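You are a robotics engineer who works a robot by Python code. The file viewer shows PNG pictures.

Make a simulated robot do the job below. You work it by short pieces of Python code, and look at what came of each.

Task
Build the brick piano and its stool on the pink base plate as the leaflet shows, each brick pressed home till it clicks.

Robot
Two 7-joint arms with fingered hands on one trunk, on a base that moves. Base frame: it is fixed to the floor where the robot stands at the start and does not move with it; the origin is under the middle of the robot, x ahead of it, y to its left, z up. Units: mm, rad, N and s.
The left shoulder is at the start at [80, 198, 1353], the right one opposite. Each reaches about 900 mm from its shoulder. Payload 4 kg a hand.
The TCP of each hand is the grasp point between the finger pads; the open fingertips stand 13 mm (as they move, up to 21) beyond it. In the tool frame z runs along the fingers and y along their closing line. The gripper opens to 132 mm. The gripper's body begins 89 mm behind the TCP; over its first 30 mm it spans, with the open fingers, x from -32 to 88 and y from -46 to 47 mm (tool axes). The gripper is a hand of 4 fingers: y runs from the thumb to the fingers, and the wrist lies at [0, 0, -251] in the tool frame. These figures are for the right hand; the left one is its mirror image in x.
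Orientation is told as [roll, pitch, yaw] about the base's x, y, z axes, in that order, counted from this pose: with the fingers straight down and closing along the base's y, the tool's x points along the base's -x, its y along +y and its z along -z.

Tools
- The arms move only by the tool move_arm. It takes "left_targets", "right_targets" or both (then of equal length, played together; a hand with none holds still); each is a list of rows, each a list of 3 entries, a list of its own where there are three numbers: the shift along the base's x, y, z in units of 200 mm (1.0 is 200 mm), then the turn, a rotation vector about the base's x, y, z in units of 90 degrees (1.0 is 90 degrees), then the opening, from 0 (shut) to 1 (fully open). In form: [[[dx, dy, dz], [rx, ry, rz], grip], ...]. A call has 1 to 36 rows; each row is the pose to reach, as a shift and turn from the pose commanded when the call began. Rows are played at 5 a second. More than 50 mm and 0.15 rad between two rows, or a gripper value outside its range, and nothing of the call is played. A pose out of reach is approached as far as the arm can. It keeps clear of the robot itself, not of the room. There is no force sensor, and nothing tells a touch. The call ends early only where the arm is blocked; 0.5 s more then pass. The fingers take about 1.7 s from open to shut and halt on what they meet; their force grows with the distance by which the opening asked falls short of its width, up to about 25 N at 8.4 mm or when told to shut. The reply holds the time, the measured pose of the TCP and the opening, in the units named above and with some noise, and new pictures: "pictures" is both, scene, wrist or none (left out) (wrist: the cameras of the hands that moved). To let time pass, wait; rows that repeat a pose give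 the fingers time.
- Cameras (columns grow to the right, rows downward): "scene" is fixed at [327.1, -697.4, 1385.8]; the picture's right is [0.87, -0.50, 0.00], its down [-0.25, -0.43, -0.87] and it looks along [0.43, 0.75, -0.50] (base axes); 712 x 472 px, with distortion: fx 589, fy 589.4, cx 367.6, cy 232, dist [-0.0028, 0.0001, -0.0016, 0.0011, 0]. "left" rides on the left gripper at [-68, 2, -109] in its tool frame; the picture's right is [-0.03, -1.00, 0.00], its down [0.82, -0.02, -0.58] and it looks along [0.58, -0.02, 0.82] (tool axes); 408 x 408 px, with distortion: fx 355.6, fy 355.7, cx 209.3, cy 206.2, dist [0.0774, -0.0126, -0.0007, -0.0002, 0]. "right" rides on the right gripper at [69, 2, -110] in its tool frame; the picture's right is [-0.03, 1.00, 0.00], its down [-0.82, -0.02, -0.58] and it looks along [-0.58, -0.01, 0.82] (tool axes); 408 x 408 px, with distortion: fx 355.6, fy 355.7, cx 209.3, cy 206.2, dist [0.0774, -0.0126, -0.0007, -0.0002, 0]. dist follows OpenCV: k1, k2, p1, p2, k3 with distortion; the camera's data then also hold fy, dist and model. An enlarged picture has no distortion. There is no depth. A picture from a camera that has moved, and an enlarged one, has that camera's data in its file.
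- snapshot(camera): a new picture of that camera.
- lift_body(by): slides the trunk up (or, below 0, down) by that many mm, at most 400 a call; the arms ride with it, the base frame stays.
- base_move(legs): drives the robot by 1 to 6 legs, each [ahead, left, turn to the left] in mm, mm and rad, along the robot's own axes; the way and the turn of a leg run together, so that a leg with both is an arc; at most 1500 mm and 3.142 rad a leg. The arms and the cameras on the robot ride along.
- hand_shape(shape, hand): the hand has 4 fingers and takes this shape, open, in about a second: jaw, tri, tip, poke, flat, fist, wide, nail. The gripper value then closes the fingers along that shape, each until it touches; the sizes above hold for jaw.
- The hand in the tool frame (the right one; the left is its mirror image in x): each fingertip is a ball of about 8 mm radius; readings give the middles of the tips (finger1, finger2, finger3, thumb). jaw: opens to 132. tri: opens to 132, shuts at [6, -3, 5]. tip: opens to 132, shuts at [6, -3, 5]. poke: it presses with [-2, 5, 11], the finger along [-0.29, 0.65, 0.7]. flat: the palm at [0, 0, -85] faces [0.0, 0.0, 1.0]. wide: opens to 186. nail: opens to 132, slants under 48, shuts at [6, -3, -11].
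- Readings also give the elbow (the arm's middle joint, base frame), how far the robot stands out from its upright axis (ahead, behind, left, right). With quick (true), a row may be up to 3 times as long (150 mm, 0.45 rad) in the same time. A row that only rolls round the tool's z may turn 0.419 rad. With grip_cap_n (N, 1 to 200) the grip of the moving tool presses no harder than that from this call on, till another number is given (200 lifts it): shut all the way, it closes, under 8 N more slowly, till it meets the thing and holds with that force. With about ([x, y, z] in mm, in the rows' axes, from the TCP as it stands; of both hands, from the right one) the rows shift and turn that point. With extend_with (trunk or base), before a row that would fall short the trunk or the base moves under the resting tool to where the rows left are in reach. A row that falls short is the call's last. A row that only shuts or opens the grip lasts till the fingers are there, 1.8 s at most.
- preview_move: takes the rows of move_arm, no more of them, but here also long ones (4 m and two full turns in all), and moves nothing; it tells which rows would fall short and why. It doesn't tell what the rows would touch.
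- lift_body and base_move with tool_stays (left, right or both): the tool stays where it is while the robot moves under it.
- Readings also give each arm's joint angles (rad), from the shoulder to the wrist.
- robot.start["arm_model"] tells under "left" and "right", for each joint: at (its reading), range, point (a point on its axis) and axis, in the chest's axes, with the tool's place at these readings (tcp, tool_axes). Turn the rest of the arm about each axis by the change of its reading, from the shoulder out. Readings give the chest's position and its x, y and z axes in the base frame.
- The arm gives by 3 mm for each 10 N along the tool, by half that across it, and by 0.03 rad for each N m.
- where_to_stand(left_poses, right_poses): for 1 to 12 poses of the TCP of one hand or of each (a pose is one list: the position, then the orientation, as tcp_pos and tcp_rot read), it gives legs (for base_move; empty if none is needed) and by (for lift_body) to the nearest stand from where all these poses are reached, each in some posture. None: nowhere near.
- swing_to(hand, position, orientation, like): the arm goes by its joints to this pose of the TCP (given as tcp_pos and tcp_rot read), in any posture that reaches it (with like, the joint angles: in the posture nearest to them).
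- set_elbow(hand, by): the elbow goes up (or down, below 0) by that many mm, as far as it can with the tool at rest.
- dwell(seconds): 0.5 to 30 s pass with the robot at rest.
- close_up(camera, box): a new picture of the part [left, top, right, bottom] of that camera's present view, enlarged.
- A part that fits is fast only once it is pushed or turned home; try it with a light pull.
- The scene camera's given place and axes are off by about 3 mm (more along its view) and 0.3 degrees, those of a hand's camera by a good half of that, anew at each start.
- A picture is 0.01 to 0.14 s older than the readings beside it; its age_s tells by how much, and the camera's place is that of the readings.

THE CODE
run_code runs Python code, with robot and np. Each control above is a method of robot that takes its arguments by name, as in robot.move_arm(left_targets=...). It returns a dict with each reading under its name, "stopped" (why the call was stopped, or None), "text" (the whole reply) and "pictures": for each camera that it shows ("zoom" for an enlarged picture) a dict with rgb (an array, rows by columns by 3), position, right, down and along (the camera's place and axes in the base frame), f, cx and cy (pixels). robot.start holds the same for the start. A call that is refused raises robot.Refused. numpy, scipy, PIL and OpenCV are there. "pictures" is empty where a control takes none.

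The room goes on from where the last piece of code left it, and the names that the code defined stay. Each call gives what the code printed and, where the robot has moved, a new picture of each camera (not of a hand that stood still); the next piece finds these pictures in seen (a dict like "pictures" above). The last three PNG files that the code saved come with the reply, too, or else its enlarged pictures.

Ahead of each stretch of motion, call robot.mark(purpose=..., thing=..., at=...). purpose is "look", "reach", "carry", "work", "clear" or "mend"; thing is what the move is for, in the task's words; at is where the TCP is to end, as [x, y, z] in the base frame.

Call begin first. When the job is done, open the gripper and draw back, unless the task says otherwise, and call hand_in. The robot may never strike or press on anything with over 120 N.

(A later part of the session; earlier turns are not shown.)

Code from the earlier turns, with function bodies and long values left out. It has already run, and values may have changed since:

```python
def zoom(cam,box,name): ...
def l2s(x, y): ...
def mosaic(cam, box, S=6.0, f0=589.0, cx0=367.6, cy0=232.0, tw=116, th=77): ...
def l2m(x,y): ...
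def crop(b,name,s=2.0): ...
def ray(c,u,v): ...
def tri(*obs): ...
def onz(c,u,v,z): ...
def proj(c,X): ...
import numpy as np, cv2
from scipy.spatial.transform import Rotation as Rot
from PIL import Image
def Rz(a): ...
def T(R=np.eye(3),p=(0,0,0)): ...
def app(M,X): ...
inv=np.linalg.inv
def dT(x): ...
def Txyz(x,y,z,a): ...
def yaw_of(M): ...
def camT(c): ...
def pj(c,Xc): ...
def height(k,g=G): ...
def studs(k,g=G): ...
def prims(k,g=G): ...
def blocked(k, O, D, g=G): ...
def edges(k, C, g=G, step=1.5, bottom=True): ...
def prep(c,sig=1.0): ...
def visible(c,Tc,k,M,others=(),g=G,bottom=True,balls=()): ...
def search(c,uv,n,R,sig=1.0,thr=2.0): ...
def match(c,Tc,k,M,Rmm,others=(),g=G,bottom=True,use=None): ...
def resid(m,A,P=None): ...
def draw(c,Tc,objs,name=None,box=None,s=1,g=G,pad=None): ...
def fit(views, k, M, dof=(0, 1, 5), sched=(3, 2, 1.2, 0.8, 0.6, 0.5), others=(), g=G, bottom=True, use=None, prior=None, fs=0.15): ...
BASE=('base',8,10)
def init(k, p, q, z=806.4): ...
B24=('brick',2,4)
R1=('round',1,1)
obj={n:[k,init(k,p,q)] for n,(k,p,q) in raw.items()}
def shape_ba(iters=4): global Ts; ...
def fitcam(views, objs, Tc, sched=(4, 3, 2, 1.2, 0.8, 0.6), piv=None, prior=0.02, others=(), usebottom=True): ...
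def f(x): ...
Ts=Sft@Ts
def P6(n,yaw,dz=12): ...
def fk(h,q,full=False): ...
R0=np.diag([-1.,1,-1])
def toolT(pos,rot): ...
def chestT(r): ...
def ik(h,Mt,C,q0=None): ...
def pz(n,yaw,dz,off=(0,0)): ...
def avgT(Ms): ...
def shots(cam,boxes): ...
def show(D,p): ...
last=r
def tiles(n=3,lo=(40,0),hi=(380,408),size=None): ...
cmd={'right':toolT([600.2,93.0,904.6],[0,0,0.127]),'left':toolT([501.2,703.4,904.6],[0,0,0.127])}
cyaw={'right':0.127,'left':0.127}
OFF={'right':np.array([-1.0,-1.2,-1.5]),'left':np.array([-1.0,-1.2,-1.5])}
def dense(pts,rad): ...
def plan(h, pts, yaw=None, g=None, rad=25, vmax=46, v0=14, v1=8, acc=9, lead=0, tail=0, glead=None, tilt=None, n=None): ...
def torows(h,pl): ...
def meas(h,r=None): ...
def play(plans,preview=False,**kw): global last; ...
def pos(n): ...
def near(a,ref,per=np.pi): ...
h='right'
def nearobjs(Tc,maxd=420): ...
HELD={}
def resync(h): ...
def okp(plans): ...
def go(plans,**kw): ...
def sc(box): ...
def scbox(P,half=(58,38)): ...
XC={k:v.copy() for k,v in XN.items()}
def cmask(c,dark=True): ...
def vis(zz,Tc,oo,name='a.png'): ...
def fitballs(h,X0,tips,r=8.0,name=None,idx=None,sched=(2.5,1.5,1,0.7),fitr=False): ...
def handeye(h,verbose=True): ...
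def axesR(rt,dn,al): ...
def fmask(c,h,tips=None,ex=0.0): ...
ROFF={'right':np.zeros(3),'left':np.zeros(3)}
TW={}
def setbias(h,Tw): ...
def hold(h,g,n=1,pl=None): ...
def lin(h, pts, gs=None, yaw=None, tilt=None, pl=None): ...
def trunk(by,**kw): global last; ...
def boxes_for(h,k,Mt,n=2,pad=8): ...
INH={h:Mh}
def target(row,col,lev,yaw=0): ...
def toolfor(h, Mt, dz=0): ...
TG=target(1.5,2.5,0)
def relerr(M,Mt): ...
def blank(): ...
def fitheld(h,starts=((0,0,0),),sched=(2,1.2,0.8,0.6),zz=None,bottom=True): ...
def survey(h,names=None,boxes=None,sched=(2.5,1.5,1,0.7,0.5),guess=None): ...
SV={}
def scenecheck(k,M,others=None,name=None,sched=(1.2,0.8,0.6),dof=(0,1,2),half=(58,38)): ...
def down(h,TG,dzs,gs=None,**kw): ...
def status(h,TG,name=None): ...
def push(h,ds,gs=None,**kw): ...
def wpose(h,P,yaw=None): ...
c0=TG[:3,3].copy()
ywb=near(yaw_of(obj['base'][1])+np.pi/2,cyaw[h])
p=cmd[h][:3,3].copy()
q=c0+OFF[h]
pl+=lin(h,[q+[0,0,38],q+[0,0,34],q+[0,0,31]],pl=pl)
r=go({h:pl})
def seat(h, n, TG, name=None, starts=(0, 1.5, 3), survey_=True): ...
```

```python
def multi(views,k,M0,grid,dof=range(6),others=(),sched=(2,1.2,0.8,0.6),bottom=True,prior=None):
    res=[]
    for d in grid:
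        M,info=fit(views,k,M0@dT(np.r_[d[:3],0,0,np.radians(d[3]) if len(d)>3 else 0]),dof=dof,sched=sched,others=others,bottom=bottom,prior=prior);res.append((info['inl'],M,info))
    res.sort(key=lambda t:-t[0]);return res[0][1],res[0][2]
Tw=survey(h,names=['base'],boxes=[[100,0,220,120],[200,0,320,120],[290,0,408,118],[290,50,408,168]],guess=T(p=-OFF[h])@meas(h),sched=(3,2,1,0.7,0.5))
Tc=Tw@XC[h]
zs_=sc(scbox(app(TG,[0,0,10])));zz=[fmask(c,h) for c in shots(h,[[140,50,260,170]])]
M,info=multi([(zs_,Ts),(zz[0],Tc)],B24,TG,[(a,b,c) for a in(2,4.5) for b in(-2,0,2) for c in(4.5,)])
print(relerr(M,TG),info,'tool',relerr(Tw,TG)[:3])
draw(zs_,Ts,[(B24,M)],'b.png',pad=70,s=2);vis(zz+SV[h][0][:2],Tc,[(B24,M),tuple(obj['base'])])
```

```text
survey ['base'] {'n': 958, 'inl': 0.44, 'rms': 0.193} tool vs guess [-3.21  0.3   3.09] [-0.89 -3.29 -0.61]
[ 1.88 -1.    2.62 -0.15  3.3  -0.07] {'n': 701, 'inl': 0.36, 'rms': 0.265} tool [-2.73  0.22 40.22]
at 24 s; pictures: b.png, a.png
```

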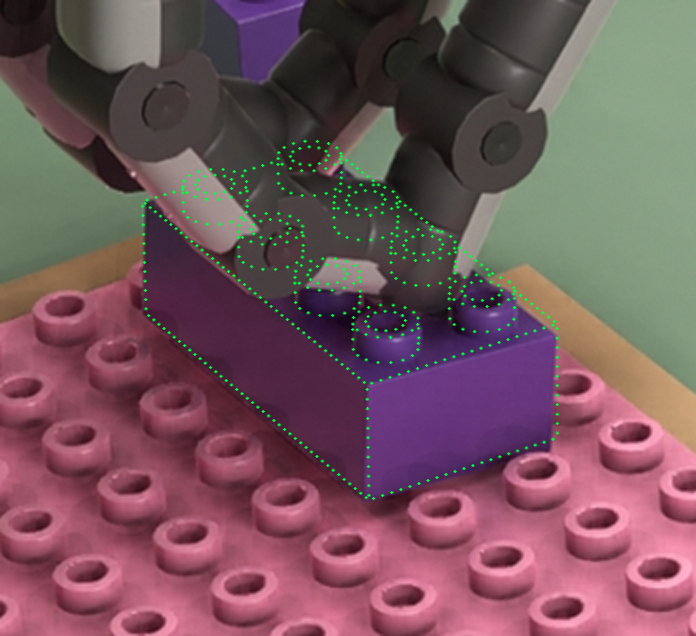

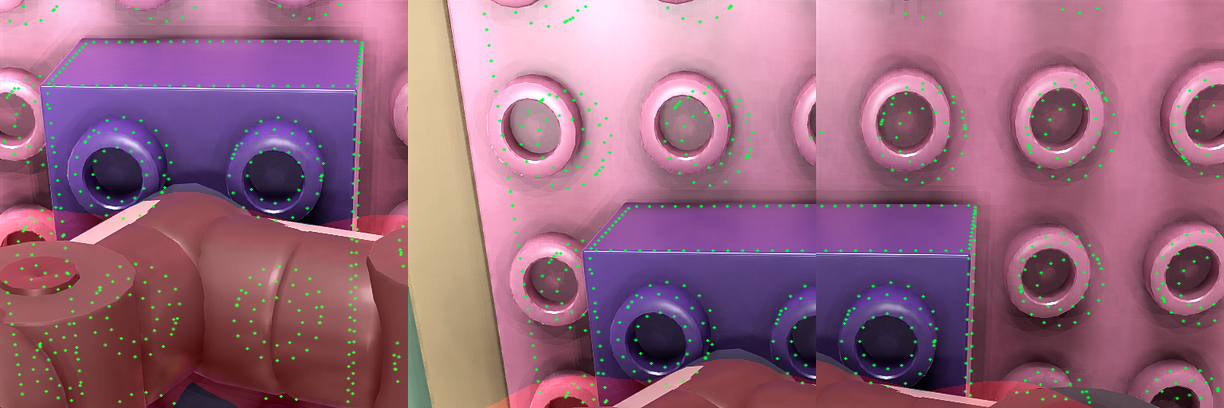

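```python
zb=sc(scbox(app(obj['base'][1],[0,0,10]),(60,40)))
Mb0=obj['base'][1].copy()
M,info=multi([(zb,Ts)],BASE,Mb0,[(0,0,0),(3,0,0),(3,-2,0),(3,2,0)],dof=(0,1,5),bottom=False,others=[(B24,TG)])
print(relerr(M,Mb0),info)
M2,info=fit([(zb,Ts)],BASE,M,dof=range(6),bottom=False,others=[(B24,TG)],sched=(1,0.7,0.5));print(relerr(M2,Mb0),info)
draw(zb,Ts,[(BASE,M)],'b.png',s=2);
```

```text
[ 0.99 -1.14  0.    0.    0.   -0.09] {'n': 3045, 'inl': 0.88, 'rms': 0.068}
[ 0.81 -1.47  0.25 -0.02  0.01 -0.09] {'n': 3045, 'inl': 0.88, 'rms': 0.066}
at 24 s; pictures: b.png
```

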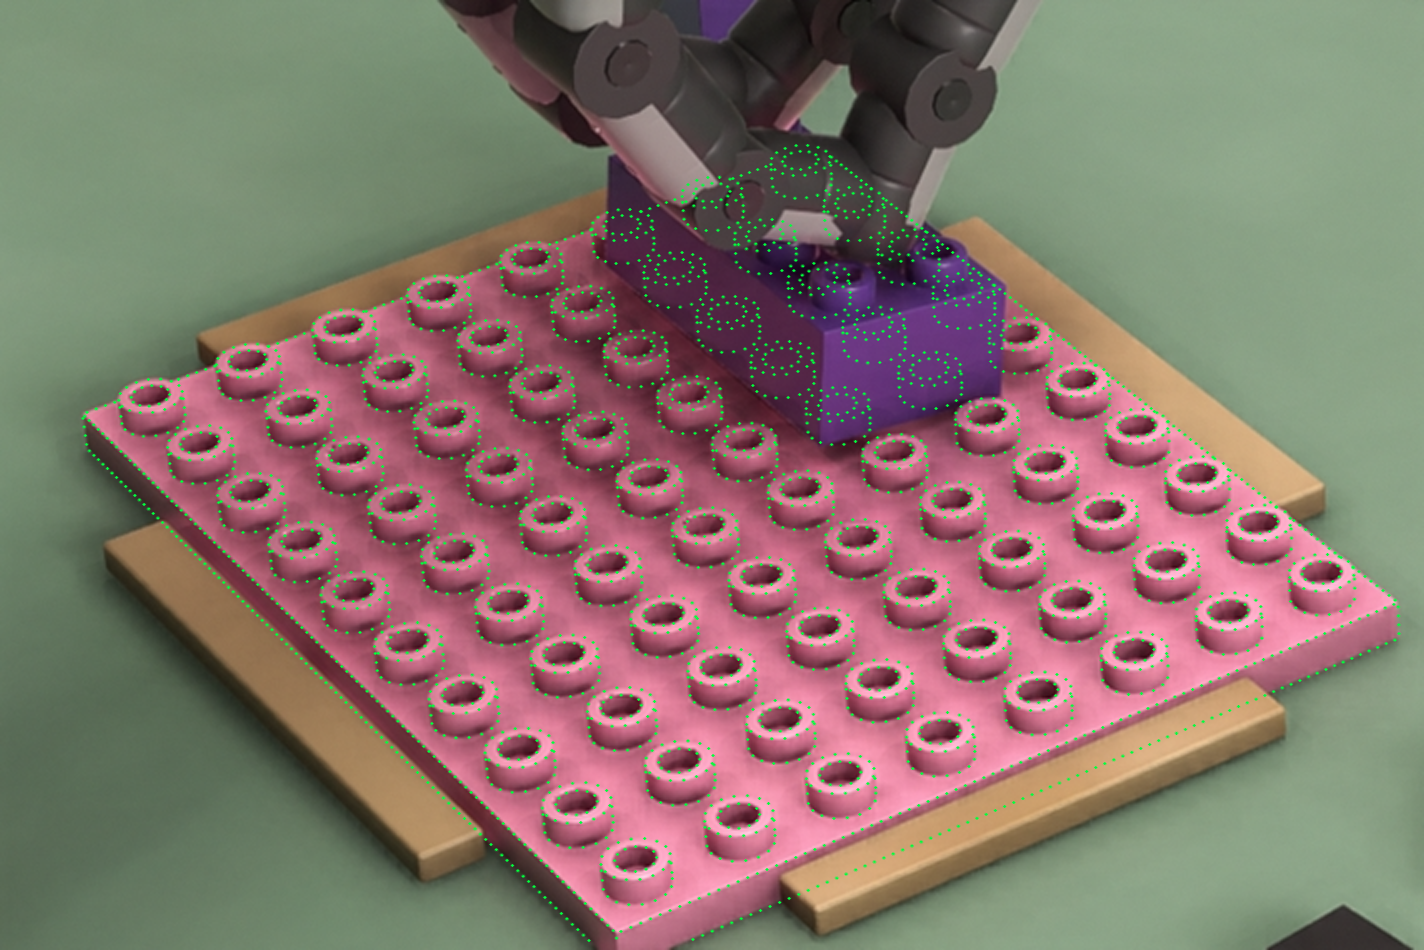

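```python
obj['base'][1]=M;TG=target(1.5,2.5,0)
Tw=survey(h,names=['base'],boxes=[[100,0,220,120],[200,0,320,120],[290,0,408,118],[290,50,408,168]],guess=T(p=-OFF[h])@meas(h),sched=(3,2,1,0.7,0.5))
Tc=Tw@XC[h]
M,info=multi([(zs_,Ts),(zz[0],Tc)],B24,TG,[(a,b,c) for a in(1,3.5) for b in(-2,0,2) for c in(3,5)])
print(relerr(M,TG),info,'tool',relerr(Tw,TG)[:3])
draw(zs_,Ts,[(B24,M)],'b.png',pad=70,s=2);vis(zz+SV[h][0][:2],Tc,[(B24,M),tuple(obj['base'])])
```

```text
survey ['base'] {'n': 1013, 'inl': 0.78, 'rms': 0.103} tool vs guess [-2.44  0.71 -0.88] [-0.22  0.15 -0.12]
[ 0.02  0.19  1.62 -0.32  6.44 -0.24] {'n': 686, 'inl': 0.56, 'rms': 0.158} tool [-2.95  1.71 36.25]
at 24 s; pictures: b.png, a.png
```

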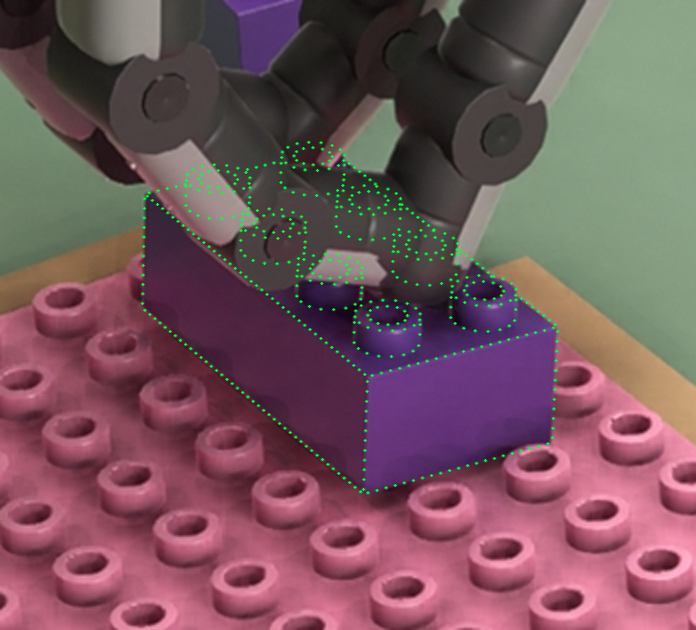

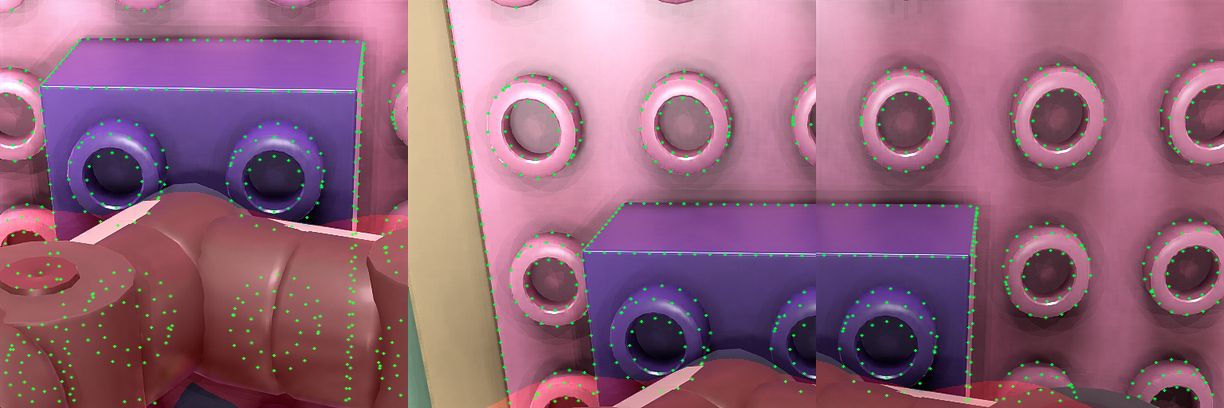

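```python
obj['b24b'][1]=M
robot.mark(purpose='work',thing='purple 2x4 brick',at=[float(v) for v in TG[:3,3]+OFF[h]+[0,0,32]])
p=cmd[h][:3,3].copy();q=app(TG,[-1,0,0])+OFF[h]
pl=lin(h,[p+[0,0,9],q+[0,0,43],q+[0,0,43],q+[0,0,38],q+[0,0,33],q+[0,0,29],q+[0,0,25]],[0,4/132,4/132,4/132,4/132,4/132,4/132])
r=go({h:pl});print(r['right_fingertips'])
def refit_base(verbose=True):
    Mb0=obj['base'][1].copy();zb=sc(scbox(app(Mb0,[0,0,10]),(60,40)))
    oth=[tuple(obj[n]) for n in PLACED]
    M,info=fit([(zb,Ts)],BASE,Mb0,dof=(0,1,5),bottom=False,others=oth,sched=(2,1.2,0.8,0.5))
    if info['inl']>0.3:
        D=M@inv(Mb0);obj['base'][1]=M
        for n in PLACED: obj[n][1]=D@obj[n][1]
    if verbose: print('base',relerr(M,Mb0)[[0,1,5]],info)
PLACED=['b24b'];refit_base();TG=target(1.5,2.5,0)
e=seat(h,'b24b',TG,'b.png')
```

```text
right t 26.0 rows 7 tcp [659.  145.5 849.5] err [ 3.89 -0.86 10.03] rot err [ 0.36 -0.75  0.02] w 5.9
["right joints allow a turn about the tool's z of: [3.665, -2.618]"]
[[18.2, 10.2, 5.0], [-18.3, 9.9, 6.2], [-17.6, -10.3, 3.6], [19.6, -10.6, 4.8]]
base [-0.   -0.01  0.  ] {'n': 2992, 'inl': 0.91, 'rms': 0.066}
survey ['b22a', 'base'] {'n': 928, 'inl': 0.43, 'rms': 0.208} tool vs guess [ 1.75  0.9  -0.78] [0.15 0.93 0.71]
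>> seat b24b [-2.58  0.34 -0.72 -0.19  7.19  0.45] {'n': 276, 'inl': 0.88, 'rms': 0.094}  give [1.75 0.9  9.25] force ~31 N  TCP over brick bottom 35.0
scene: right 0.20 up -0.06 {'n': 519, 'inl': 0.21, 'rms': 0.344}
at 26 s; pictures: scene, right, b.png
```

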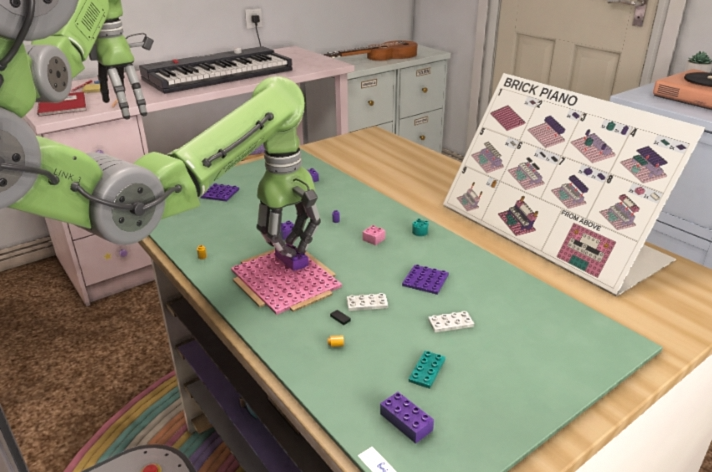

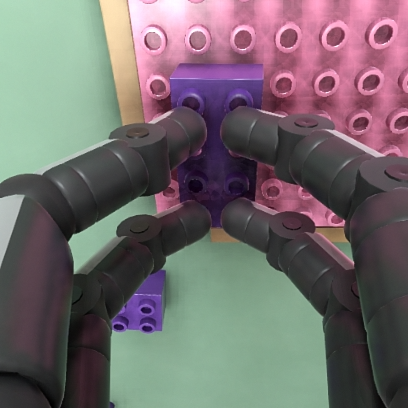

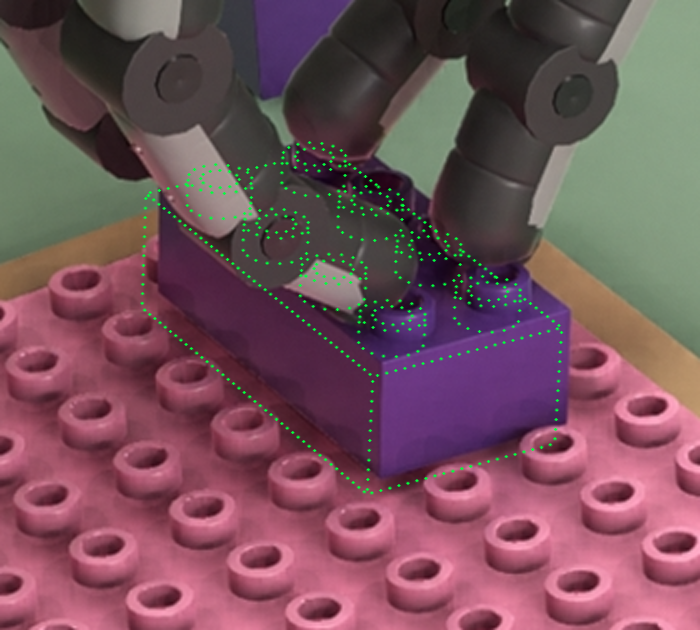

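```python
OFFM={'right':np.array([-0.7,-1.8,-3.6]),'left':np.array([-0.7,-1.8,-3.6])}  # reading = W + OFFM
def autoboxes(h,Tc0,oo,oth,nmax=5,S=140):
    c0=fmask(dict(f=355.6,cx=209.3,cy=206.2,rgb=np.zeros((408,408,3),np.uint8)),h);uv=[]
    for i,(k,M) in enumerate(oo):
        P,Tn,K,ok=visible(c0,Tc0,k,M,[o for j,o in enumerate(oo) if j!=i and o[0][0]!='base']+oth);uv.append(pj(c0,app(inv(Tc0)@M,P[ok])))
    uv=np.concatenate(uv);boxes=[]
    cand=[(x,y) for x in np.linspace(0,408-S,9) for y in np.linspace(0,408-S,9)]
    while len(boxes)<nmax and len(uv)>15:
        ins=[(uv[:,0]>x+3)&(uv[:,0]<x+S-3)&(uv[:,1]>y+3)&(uv[:,1]<y+S-3) for x,y in cand];j=int(np.argmax([i.sum() for i in ins]))
        if ins[j].sum()<12: break
        boxes.append([cand[j][0],cand[j][1],cand[j][0]+S,cand[j][1]+S]);uv=uv[~ins[j]]
    return boxes
def coarse(views,objs,Tc,others=(),rng=4.0,step=0.5,zr=(-2,-1,0,1,2)):
    # exhaustive search of a shift of the objects that lays their edges on the picture's
    dat=[]
    for c in views:
        im=prep(c,2.0);gx=np.stack([cv2.Sobel(im[...,i],cv2.CV_32F,1,0)/8 for i in range(3)],-1);gy=np.stack([cv2.Sobel(im[...,i],cv2.CV_32F,0,1)/8 for i in range(3)],-1)
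        for i,(k,M) in enumerate(objs):
            P,Tn,K,ok=visible(c,Tc,k,M,[o for j,o in enumerate(objs) if j!=i and o[0][0]!='base']+list(others),bottom=False)
            if ok.sum()<3: continue
            W=app(M,P[ok]);Xc=app(inv(Tc),W);t=pj(c,app(inv(Tc)@M,P[ok]+0.01*Tn[ok]))-pj(c,Xc);t/=np.linalg.norm(t,axis=1)[:,None]+1e-12
            dat.append((c,gx,gy,Xc,np.stack([-t[:,1],t[:,0]],1)))
    a=np.arange(-rng,rng+0.01,step);D=np.array([(x,y,z) for x in a for y in a for z in zr],float);Dc=D@Tc[:3,:3];S=np.zeros(len(D))
    for c,gx,gy,Xc,n in dat:
        uv=pj(c,Xc[None]+Dc[:,None]);H,Wd=gx.shape[:2];u=np.clip(uv[...,0].round().astype(int),0,Wd-1);v=np.clip(uv[...,1].round().astype(int),0,H-1)
        g=np.linalg.norm(gx[v,u]*n[None,:,0:1]+gy[v,u]*n[None,:,1:2],axis=-1);S+=np.sqrt(np.minimum(g,8)).sum(1)
    S*=1-0.002*np.linalg.norm(D,axis=1)
    return D[S.argmax()]
def survey(h,names=None,boxes=None,guess=None,extra=(),skip=(),quiet=False):
    Tw0=T(p=-OFFM[h])@meas(h) if guess is None else guess
    Tc0=Tw0@XC[h]
    if names is None:
        names=[n for n in nearobjs(Tc0,240) if n not in skip]
        if 'base' not in names and np.linalg.norm(Tw0[:2,3]-pos('base')[:2])<130: names.append('base')
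    oo=[tuple(obj[n]) for n in names]
    oth=([(obj[HELD[h]][0],Tw0@INH[h])] if h in HELD else [])+[tuple(obj[n]) for n in skip]
    zz=[fmask(c,h) for c in shots(h,boxes or autoboxes(h,Tc0,oo,oth))]
    d=coarse(zz,oo,Tc0,oth)
    Tc,info=fitcam(zz,oo,T(p=-d)@Tc0,sched=(1.2,0.8,0.6,0.5),others=oth,piv=Tw0[:3,3])
    Tw=Tc@inv(XC[h])
    if not quiet: print('survey',names,info,'reading-W',meas(h)[:3,3]-Tw[:3,3],np.degrees(Rot.from_matrix(meas(h)[:3,:3]@Tw[:3,:3].T).as_rotvec()))
    if info['inl']>0.7: OFFM[h]=0.7*OFFM[h]+0.3*(meas(h)[:3,3]-Tw[:3,3])
    SV[h]=(zz,Tc,oo,info);TW[h]=Tw;return Tw
def seat(h,n,TG,name=None,starts=((0,0,0),(0,0,1.5),(0,0,3))):
    k=obj[n][0];Tw=survey(h,skip=[n]);Tc=Tw@XC[h]
    zz=[fmask(c,h) for c in shots(h,boxes_for(h,k,inv(Tw)@TG,pad=14))];zs_=sc(scbox(app(TG,[0,0,10])))
    oth=[tuple(obj[m]) for m in PLACED if m!=n];nd=6 if k!=R1 else 5;res=[]
    for M0 in [T(p=s)@TG for s in starts]+[obj[n][1]]:
        M,info=fit([(c,Tc) for c in zz]+[(zs_,Ts)],k,M0,dof=range(nd),sched=(1.5,1,0.7,0.5),others=oth,bottom=False,prior=[0.05,0.05,0.02,0.1,0.1,0.1][:nd]);res.append((info['inl'],M,info))
    _,M,info=max(res,key=lambda t:t[0]);obj[n][1]=M
    d=Tw[:3,3]-(cmd[h][:3,3]-OFF[h]);e=relerr(M,TG)
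    print('>> seat',n,e,info,' give',d,'force ~%.0f N'%(d[2]/0.3),' TCP in target',relerr(Tw,TG)[:3])
    if name: draw(zs_,Ts,[(k,M)],name,pad=70,s=2)
    return e
e=seat(h,'b24b',TG,'b.png',starts=((0,0,0),(0,0,1.5),(0,0,3),(2,0,3)))
Image.fromarray(cv2.resize(sc(scbox(app(TG,[0,-20,5]),(36,24)))['rgb'],None,fx=1.5,fy=1.5)).save('c.png')
```

```text
survey ['b22a', 'base'] {'n': 921, 'inl': 0.84, 'rms': 0.103} reading-W [-0.66 -2.86 -4.43] [ 0.12 -0.1   0.02]
>> seat b24b [-0.16  0.1   1.46 -0.38  5.56 -0.04] {'n': 734, 'inl': 0.58, 'rms': 0.152}  give [ 3.11  1.02 11.23] force ~37 N  TCP in target [ 2.22  0.63 36.23]
at 26 s; pictures: b.png, c.png
```

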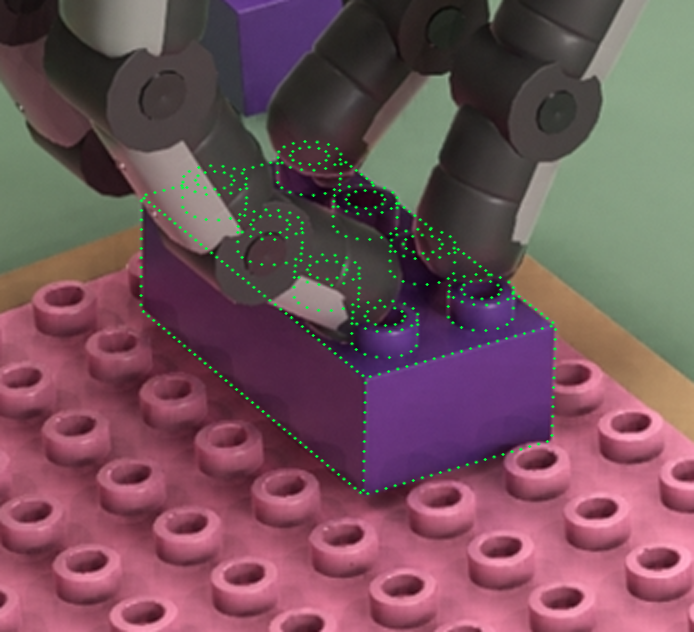

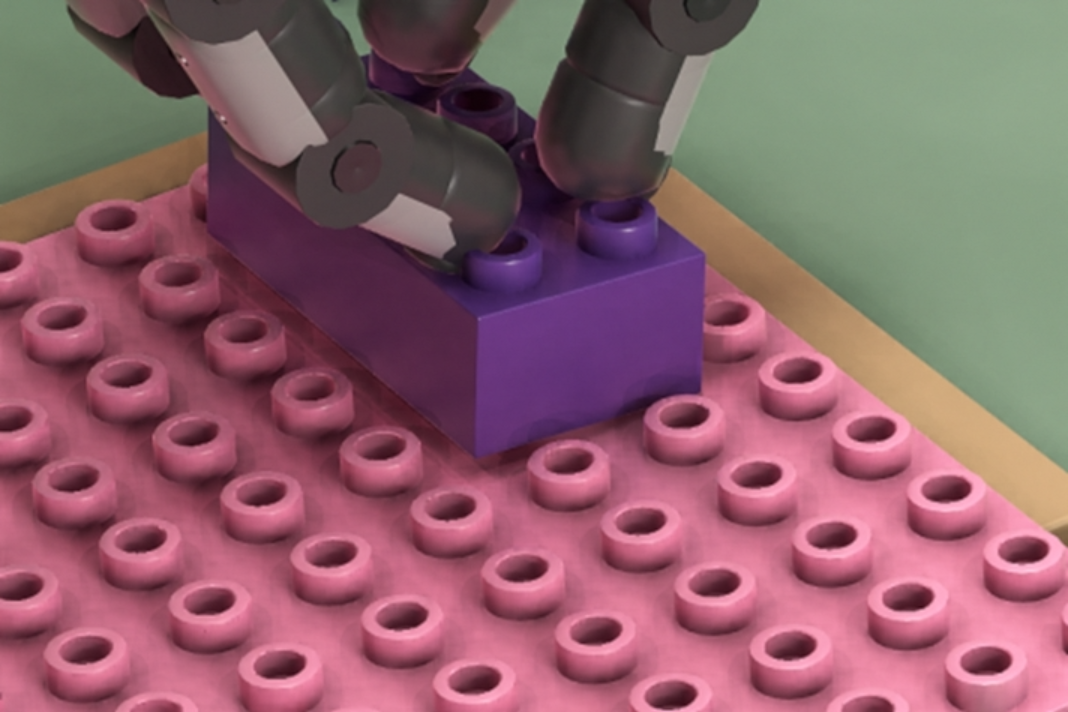

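```python
p=cmd[h][:3,3].copy();ex=obj['base'][1][:3,0]
r=go({h:lin(h,[p-1.5*ex+[0,0,-2],p-3*ex+[0,0,-4],p-3*ex+[0,0,-6]])});print(r['right_fingertips'])
refit_base();TG=target(1.5,2.5,0)
e=seat(h,'b24b',TG,'b.png')
```

```text
right t 27.1 rows 3 tcp [653.8 147.2 848.2] err [ 1.66  1.22 14.73] rot err [ 0.65 -0.71 -0.15] w 6.6
["right joints allow a turn about the tool's z of: [3.665, -2.618]"]
[[18.2, 5.7, 1.7], [-17.3, 6.0, 2.2], [-18.6, -5.7, 3.0], [19.2, -7.7, 2.8]]
base [-0.17 -0.08  0.09] {'n': 2990, 'inl': 0.91, 'rms': 0.067}
survey ['b22a', 'base'] {'n': 789, 'inl': 0.84, 'rms': 0.102} reading-W [-1.18 -2.05 -4.07] [ 0.25 -0.03  0.05]
>> seat b24b [ 0.09  0.12 -0.37 -0.66 -0.15  0.13] {'n': 682, 'inl': 0.58, 'rms': 0.138}  give [ 1.4   2.29 15.57] force ~52 N  TCP in target [-2.09  2.14 34.57]
at 27 s; pictures: scene, right, b.png
```

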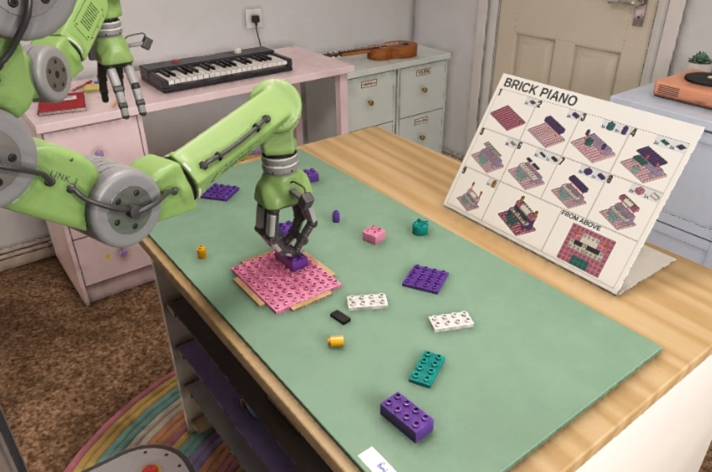

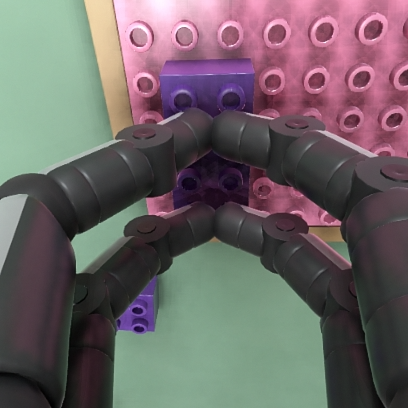

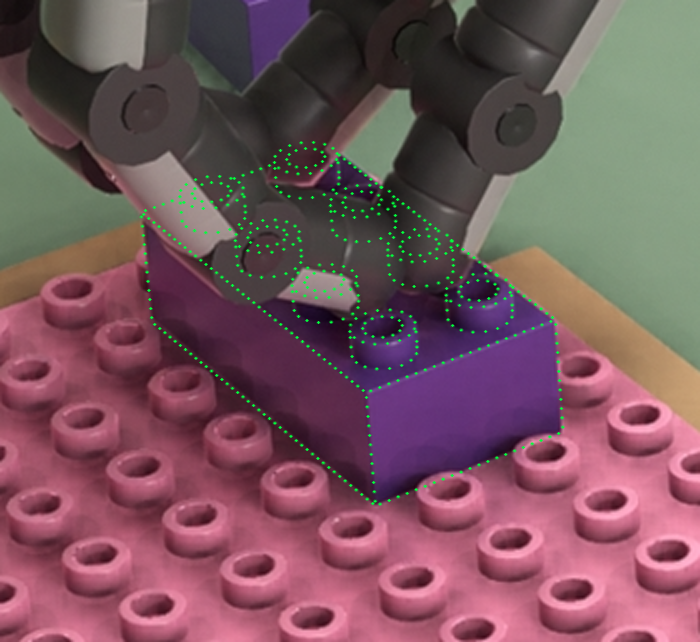

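```python
obj['b24b'][1]=target(1.5,2.5,0)
def shoulder(h): return app(Txyz(219.5,172.0,0,0.128),[104,198 if h=='left' else -198,0])
def arc(h,a,b,z,k=1.0,n=2):
    s=shoulder(h)[:2];a=np.array(a[:2])-s;b=np.array(b[:2])-s;ra,rb=np.linalg.norm(a),np.linalg.norm(b);ta,tb=np.arctan2(a[1],a[0]),np.arctan2(b[1],b[0]);out=[]
    for t in (np.arange(n)+1)/(n+1):
        rr=ra+(rb-ra)*t;th=ta+(tb-ta)*t;P=np.array([rr*np.cos(th),rr*np.sin(th)]);Q=a+(b-a)*t
        out.append(np.r_[s+Q+(P-Q)*k,z])
    return out
def transit(h,dest,yaw,g,z=900,up=None,tilt=None,k=1.0,vmax=38,lead=None,tail=12,glead=None,via=None,v0=14):
    a=cmd[h][:3,3];dest=np.array(dest,float);z=max(z,dest[2]+10,a[2])
    d=np.r_[(dest-a)[:2],0];L=np.linalg.norm(d);d/=max(L,1e-6)
    pts=[np.r_[a[:2],z]] if z-a[2]>3 else []
    pts+=via if via is not None else (arc(h,a,dest,z,k,n=2 if L>250 else 1) if L>120 else [])
    pts+=[np.r_[dest[:2],z],dest]
    lead=(z-a[2])*0.6 if lead is None else lead
    return plan(h,pts,yaw=yaw,g=g,rad=22,vmax=vmax,lead=lead,tail=tail,glead=glead,tilt=ROFF[h] if tilt is None else tilt,v0=v0)
n='b24a';yw=near(yaw_of(obj[n][1])+np.pi/2,np.radians(100));p=pos(n)+OFF[h]
robot.mark(purpose='reach',thing='second purple 2x4 brick',at=[float(v) for v in p+[0,0,17]])
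pl=transit(h,p+[0,0,46],yw,46/132,z=900,lead=45)
r=go({h:pl});print(r['right_joint angles'])
refit_base()
def placed_check(n,name=None):
    k,M=obj[n];z=sc(scbox(app(M,[0,0,10])));oth=[tuple(obj[m]) for m in PLACED if m!=n]
    dof=[2,3,4] if k!=R1 else [2]
    M2,info=multi([(z,Ts)],k,M,[(0,0,0),(0,0,1.5),(0,0,3)],dof=dof,others=oth,sched=(1.2,0.8,0.5),bottom=False)
    print('check',n,relerr(M2,M)[2:5],info)
    if name: draw(z,Ts,[(k,M)],name,pad=70,s=2)
placed_check('b24b')
Tw=survey(h);setbias(h,Tw);print('brick in tool',(inv(Tw)@obj[n][1])[:3,3],OFF[h],np.degrees(ROFF[h]));blank()
```

```text
right t 31.6 rows 17 tcp [ 633.1 -263.9  853.3] err [ 0.24 -0.33 -0.87] rot err [ 0.01  0.19 -0.11] w 46.0
["right joints allow a turn about the tool's z of: [4.887, -1.396]"]
[0.808, -0.391, 1.283, 0.843, 2.4, 2.149, -1.63]
base [-0.84  1.39 -0.01] {'n': 2987, 'inl': 0.94, 'rms': 0.061}
check b24b [ 0.45  0.68 -0.24] {'n': 474, 'inl': 0.43, 'rms': 0.136}
survey ['b24a', 'tealp'] {'n': 1057, 'inl': 0.85, 'rms': 0.097} reading-W [-0.81 -1.3  -3.77] [ 0.26 -0.03  0.09]
brick in tool [-0.14 -0.36 45.67] [-1.05 -0.96 -2.9 ] [ 0.25 -0.21  0.21]
at 32 s; pictures: scene, right
```

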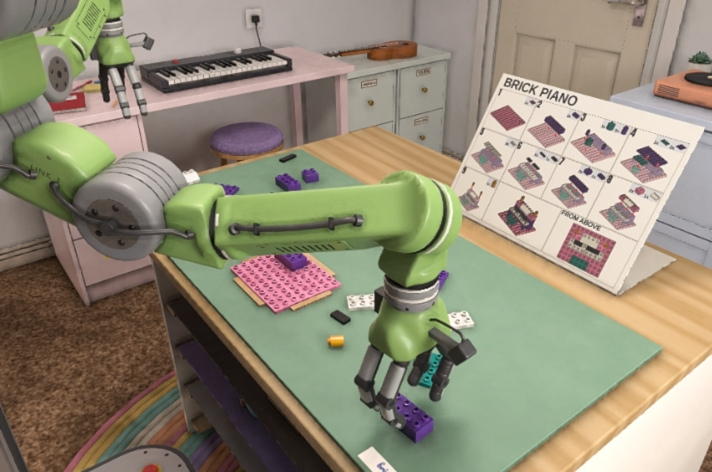

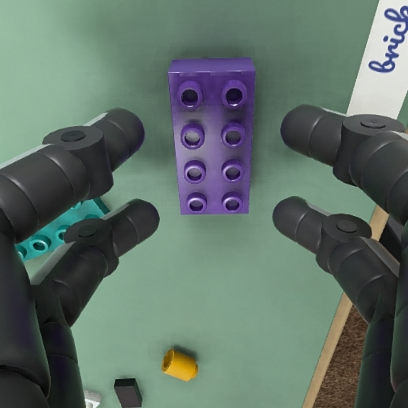

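```python
def grasp(h,n,zt,yaw,cap,off=(0,0),gend=None,extra=0):
    p=app(obj[n][1],[off[0],off[1],0])+OFF[h];z0=cmd[h][2,3]-p[2]
    pl=plan(h,[p+[0,0,zt]],yaw=yaw,g=gend,tilt=ROFF[h],vmax=14,v0=12,v1=4,acc=4)
    if len(pl)>2:  # finish the sideways correction early
        pl=[(T(pl[-1][0][:3,:3],np.r_[p[:2],M[2,3]]),pl[-1][1],g) for M,y,g in pl]
    pl+=hold(h,0,1+extra,pl)
    r=go({h:pl},grip_cap_n=cap);print(r[h+'_fingertips'])
    Tw=T(Rot.from_rotvec(-ROFF[h]).as_matrix()@cmd[h][:3,:3],cmd[h][:3,3]-OFF[h])
    HELD[h]=n;INH[h]=inv(Tw)@obj[n][1];return r
r=grasp(h,n,18,yw,10,gend=40/132)
zh=fitheld(h,starts=((0,0,0),(0,0,2.5)));vis(zh,XC[h],[(obj[n][0],INH[h])])
```

```text
right t 33.7 rows 5 tcp [ 635.3 -264.1  831.8] err [ 2.04 -0.55  5.3 ] rot err [-0.36 -0.1  -0.1 ] w 19.3
["right joints allow a turn about the tool's z of: [4.712, -1.571]"]
[[17.7, 20.6, 5.4], [-18.0, 20.9, 7.2], [-18.3, -19.5, 6.2], [20.0, -19.5, 5.7]]
held b24a pos [ 0.33  1.05 23.18] change [-1.05 -0.33 -5.18 -2.43  1.46 -0.47] {'n': 561, 'inl': 0.5, 'rms': 0.204}
at 34 s; pictures: scene, right, a.png
```

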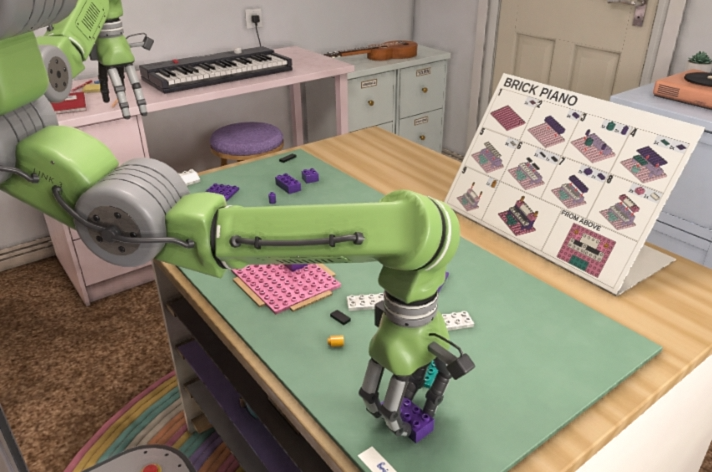

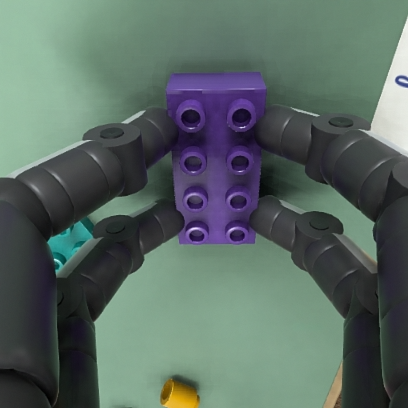

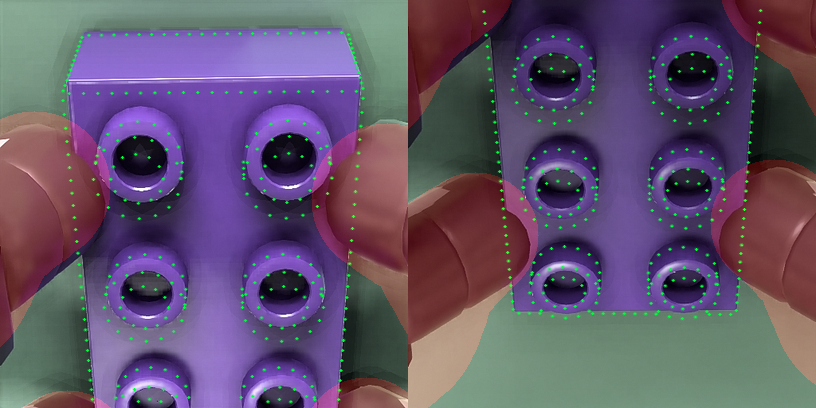

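```python
Tw=survey(h,names=['b24a','tealp'],guess=T(p=-OFFM[h])@meas(h)) if False else None
zh=fitheld(h,starts=((0,0,0),(-1.5,0,0),(1.5,0,1),(1.5,0,-1),(-1.5,0,1),(0,0,2)))
Tw=T(p=-OFFM[h])@meas(h)
z=sc(scbox(app(Tw,[0,0,5]),(45,30)))
M,info=fit([(z,Ts)],B24,obj[n][1],dof=range(6),sched=(2,1.2,0.8,0.6),prior=[0.3,0.3,0.3,1,1,1]);print('brick by scene',relerr(M,obj[n][1]),info)
Tw2=M@inv(INH[h]);print(Tw2[:3,3],Tw[:3,3])
im=cv2.resize(z['rgb'],None,fx=2,fy=2,interpolation=cv2.INTER_CUBIC)
for p in last['right_fingertips']:
    C=app(inv(Ts)@Tw2,p);uv=pj(z,C)*2;cv2.circle(im,(int(uv[0]),int(uv[1])),int(16*z['f']/C[2]),(255,255,0),1,cv2.LINE_AA)
Image.fromarray(im).save('a.png')
zz=shots(h,[[125,85,205,165],[230,85,310,165],[130,180,210,260],[225,180,305,260]])
ims=[]
for c in zz:
    im=c['rgb'].copy()
    for p in last['right_fingertips']:
        C=app(inv(XC[h]),p);uv=pj(c,C);cv2.circle(im,(int(uv[0]),int(uv[1])),int(8*c['f']/C[2]),(255,255,0),1,cv2.LINE_AA)
    ims.append(im)
Image.fromarray(np.vstack([np.hstack(ims[:2]),np.hstack(ims[2:])])).save('b.png')
```

```text
held b24a pos [-0.04  0.8  24.78] change [ 0.29  0.44 -1.57  2.86 -1.3  -0.06] {'n': 558, 'inl': 0.93, 'rms': 0.087}
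brick by scene [ 2.02  1.35 -2.15  0.04  0.1  -0.13] {'n': 538, 'inl': 0.62, 'rms': 0.092}
[ 636.74 -260.58  834.03] [ 636.13 -262.24  835.67]
at 34 s; pictures: a.png, b.png
```

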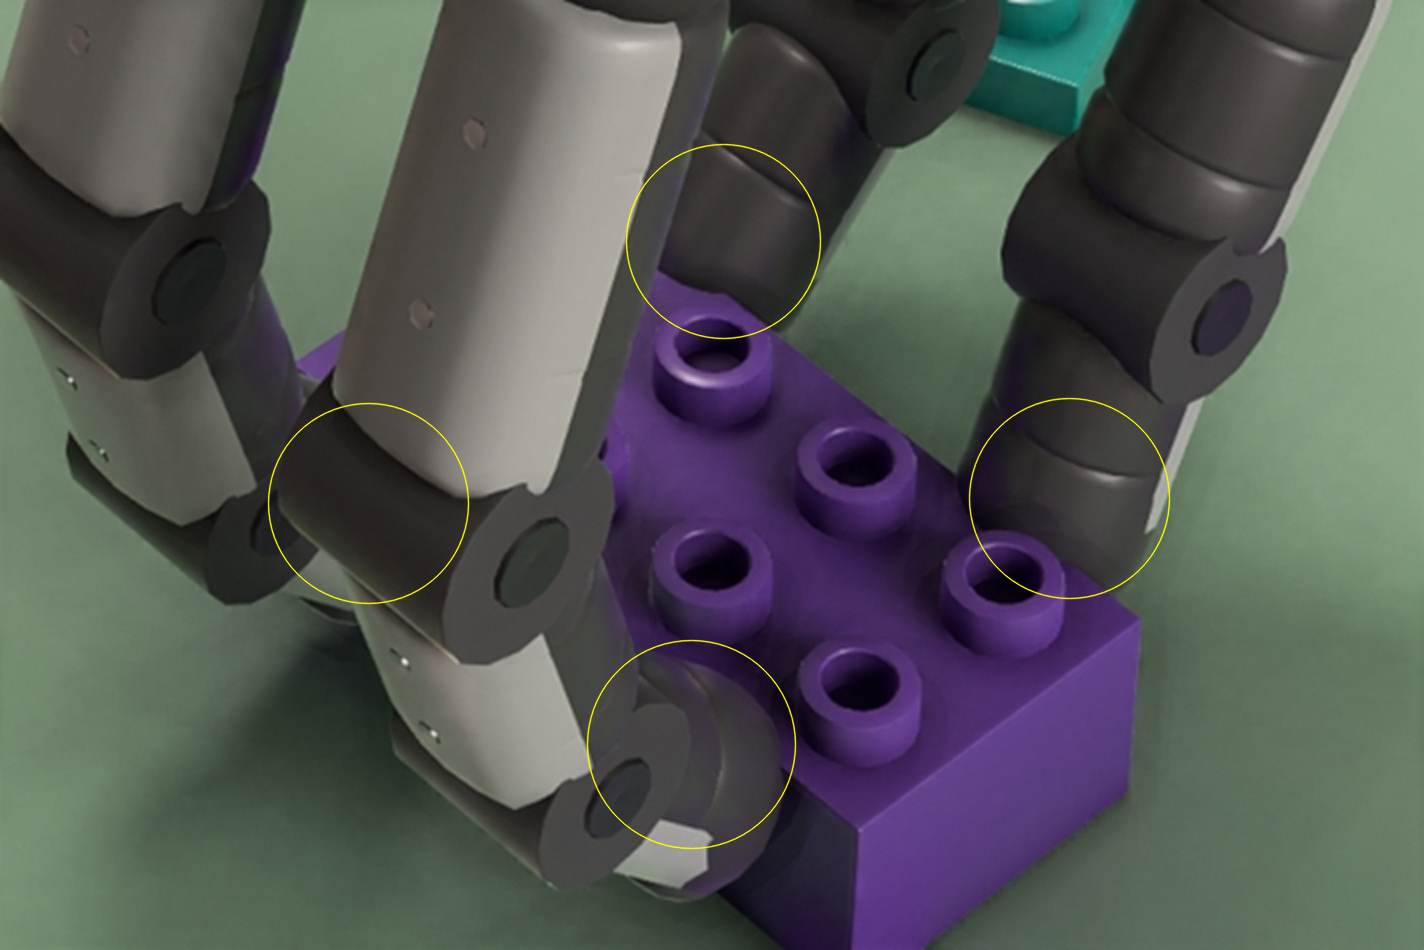

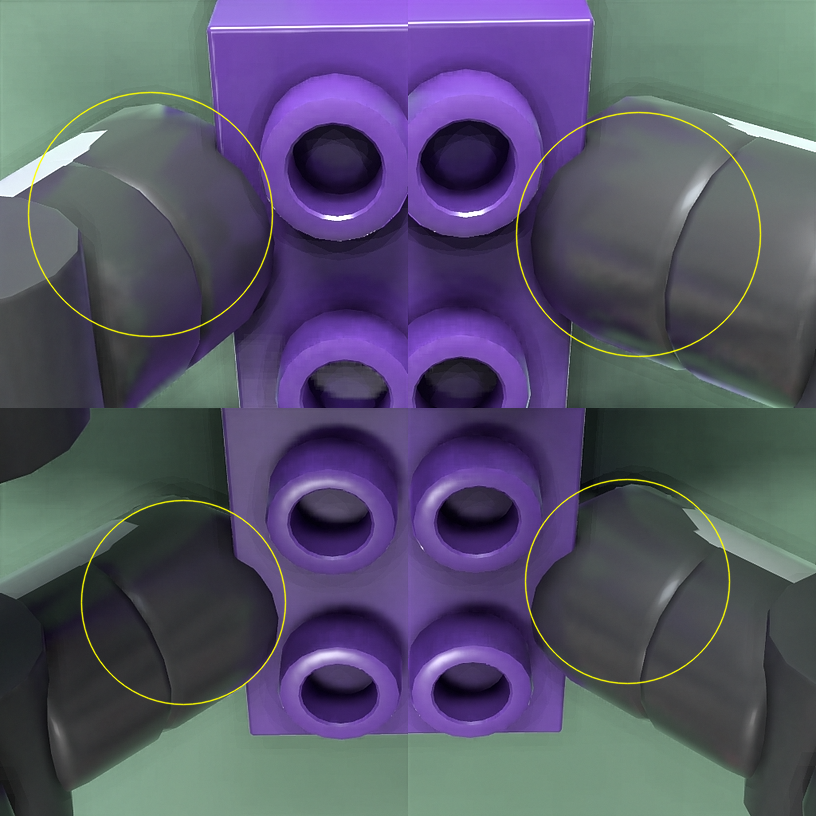

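```python
TG=target(1.5,6.5,0)
robot.mark(purpose='carry',thing='second purple 2x4 brick',at=[float(v) for v in toolfor(h,TG,3)[0]])
p,y,tl=toolfor(h,TG@T(p=(0,-4,0)),14)
pl=transit(h,p,y,None,z=895,tilt=tl)
r=go({h:pl});print(r['right_fingertips'])
def hover_measure(h,tgt,name=None,starts=((0,0,0),)):
    refit_base();TG=target(*tgt)
    k=obj[HELD[h]][0];zz=[fmask(c,h) for c in shots(h,boxes_for(h,k,INH[h],pad=16))]
    d=coarse(zz,[(k,T(R0)@INH[h])],T(R0)@XC[h],rng=3,zr=(-3,-2,-1,0,1,2,3));INH[h]=T(p=R0@d)@INH[h]
    fitheld(h,starts=starts,zz=zz,sched=(1.5,1,0.7,0.5))
    Tw=survey(h);setbias(h,Tw)
    print('>> err',relerr(Tw@INH[h],TG));scenecheck(k,Tw@INH[h],name=name);return TG
TG=hover_measure(h,(1.5,6.5,0),'b.png')
```

```text
right t 37.1 rows 15 tcp [665.4  80.5 855.1] err [0.68 0.   1.51] rot err [-0.06  0.27 -0.32] w 17.0
["right joints allow a turn about the tool's z of: [4.014, -2.443]"]
[[18.4, 19.7, 6.5], [-17.7, 19.6, 6.1], [-18.3, -15.5, 5.6], [19.4, -15.6, 5.1]]
base [ 0.   -0.05  0.01] {'n': 3029, 'inl': 0.78, 'rms': 0.07}
held b24a pos [-0.32  1.22 23.73] change [ 0.08 -0.71  1.06 -0.12 -0.12 -1.18] {'n': 492, 'inl': 0.94, 'rms': 0.078}
survey ['b24b', 'base'] {'n': 1878, 'inl': 0.91, 'rms': 0.081} reading-W [-0.19 -1.58 -2.91] [ 0.14 -0.01  0.1 ]
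>> err [-0.56 -3.01 16.58 -0.07 -0.06 -1.41]
scene: right -0.06 up 0.14 {'n': 536, 'inl': 0.69, 'rms': 0.102}
at 37 s; pictures: scene, right, b.png
```

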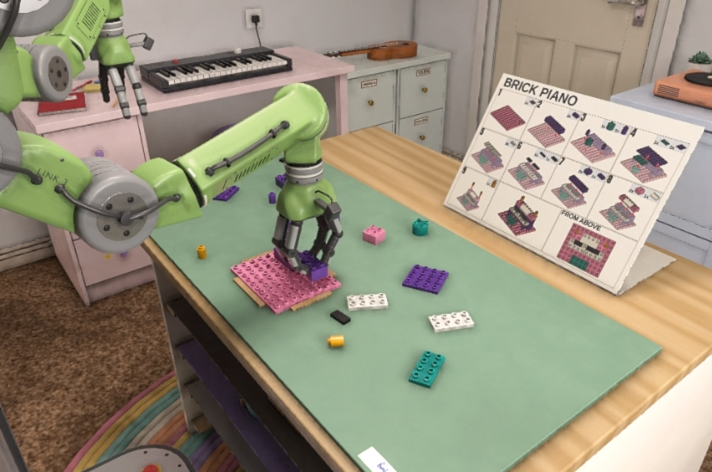

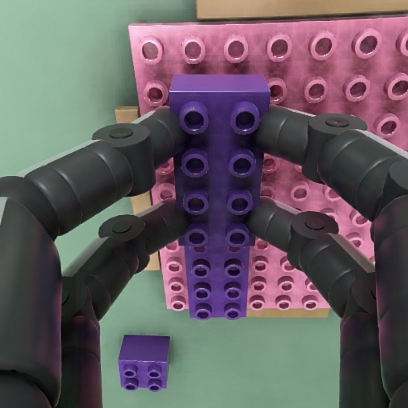

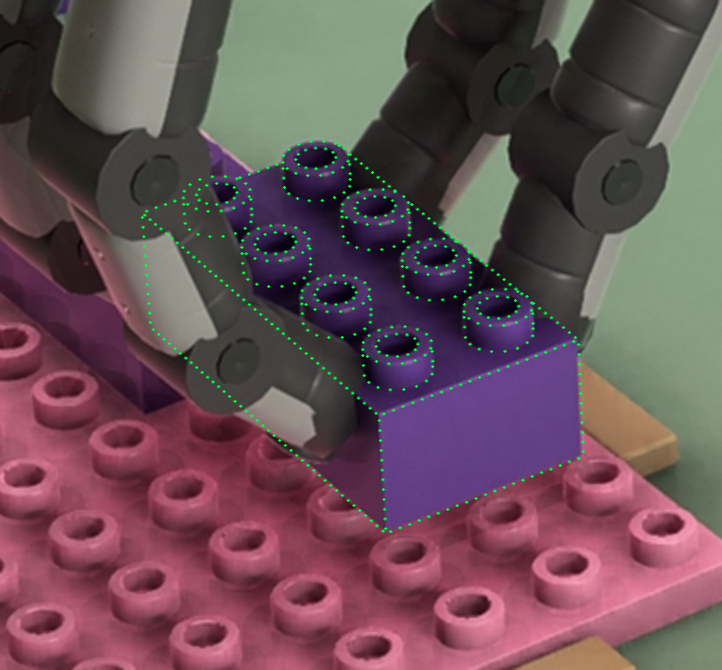

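```python
def setdown(h,TG,dzs,side=(0,0)):
    p,y,tl=toolfor(h,TG,0);s=TG[:3,:3]@np.r_[side,0]
    pts=[p+[0,0,d]+s*(1 if d>4 else 0.3) for d in dzs]
    return lin(h,pts,yaw=y,tilt=tl)
def radial(h,p):
    d=np.r_[(p-shoulder(h))[:2],0];return d/np.linalg.norm(d)
def presspl(h,P,ztouch,zend,g,yaw,pl=None,step=4.5,comp=0.12):
    # P: point in W under the TCP (z = reference level); rows from just over touching down to zend
    q=np.array(P)+OFF[h];rd=radial(h,q);n=int(np.ceil((ztouch-zend)/step));zs=np.linspace(ztouch,zend,n+1)
    return lin(h,[q+[0,0,z]-rd*comp*max(0,ztouch-2-z) for z in zs],[g]*len(zs),yaw=yaw,tilt=ROFF[h],pl=pl)
r=go({h:setdown(h,TG,[11,7,4,2,1.2],side=(0,-0.4))})
def state(h,tgt,name=None):
    refit_base();TG=target(*tgt)
    fitheld(h,starts=((0,0,0),(0,0,-1.5)),sched=(1.5,1,0.7,0.5));Tw=survey(h)
    d=Tw[:3,3]-(cmd[h][:3,3]-OFF[h]);e=relerr(Tw@INH[h],TG)
    print('>> err',e,' give',d);scenecheck(obj[HELD[h]][0],Tw@INH[h],name=name);return TG,e
TG,e=state(h,(1.5,6.5,0))
assert abs(e[0])<0.8 and abs(e[1])<0.8 and e[2]<3.8
n='b24a';obj[n][1]=TW[h]@INH[h];del HELD[h];PLACED.append(n)
robot.mark(purpose='work',thing='second purple 2x4 brick',at=[float(v) for v in TG[:3,3]+OFF[h]+[0,0,34]])
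p=cmd[h][:3,3].copy();q=TG[:3,3]+OFF[h];ywb=near(yaw_of(TG)+np.pi/2,cyaw[h])
pl=lin(h,[p+[0,0,1],p+[0,0,3]],[28/132,40/132])
pl+=lin(h,[q+[0,0,38],q+[0,0,45],q+[0,0,45],q+[0,0,44]],[40/132,30/132,15/132,4/132],yaw=ywb,tilt=ROFF[h],pl=pl)
pl+=presspl(h,TG[:3,3],40,19,4/132,ywb,pl)
r=go({h:pl});print(r['right_fingertips'])
refit_base();TG=target(1.5,6.5,0);e=seat(h,n,TG,'b.png')
```

```text
right t 38.3 rows 5 tcp [666.1  83.  841.4] err [ 1.16 -0.43  3.2 ] rot err [-0.08 -0.07 -0.13] w 17.8
["right joints allow a turn about the tool's z of: [3.84, -2.443]"]
base [0.71 0.13 0.4 ] {'n': 3027, 'inl': 0.75, 'rms': 0.074}
held b24a pos [-0.53  1.15 25.22] change [ 0.07  0.2  -1.5  -0.25 -0.16  0.39] {'n': 520, 'inl': 0.92, 'rms': 0.09}
survey ['b24b', 'base'] {'n': 2273, 'inl': 0.93, 'rms': 0.085} reading-W [-0.3  -2.57 -4.34] [ 0.18 -0.05  0.2 ]
>> err [-0.07  0.15  2.8  -0.35 -0.46  0.08]  give [0.6  0.55 3.11]
scene: right -0.02 up 0.23 {'n': 520, 'inl': 0.61, 'rms': 0.121}
right t 42.0 rows 12 tcp [665.   84.1 847.7] err [ 2.61  0.73 15.43] rot err [ 0.71 -0.45 -0.2 ] w 5.1
["right joints allow a turn about the tool's z of: [3.84, -2.443]"]
[[18.1, 4.7, 2.4], [-17.2, 3.4, 2.2], [-17.8, -4.1, 0.4], [17.6, -5.3, 3.0]]
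base [-0.34 -0.15 -0.12] {'n': 2496, 'inl': 0.86, 'rms': 0.068}
survey ['b24b', 'base'] {'n': 1245, 'inl': 0.9, 'rms': 0.077} reading-W [-0.18 -2.26 -3.15] [ 0.13 -0.07  0.07]
>> seat b24a [ 0.05  0.02 -0.17 -0.51  0.16 -0.07] {'n': 669, 'inl': 0.55, 'rms': 0.146}  give [ 1.92  1.4  14.14] force ~47 N  TCP in target [ 0.24  0.99 33.14]
at 42 s; pictures: scene, right, b.png
```

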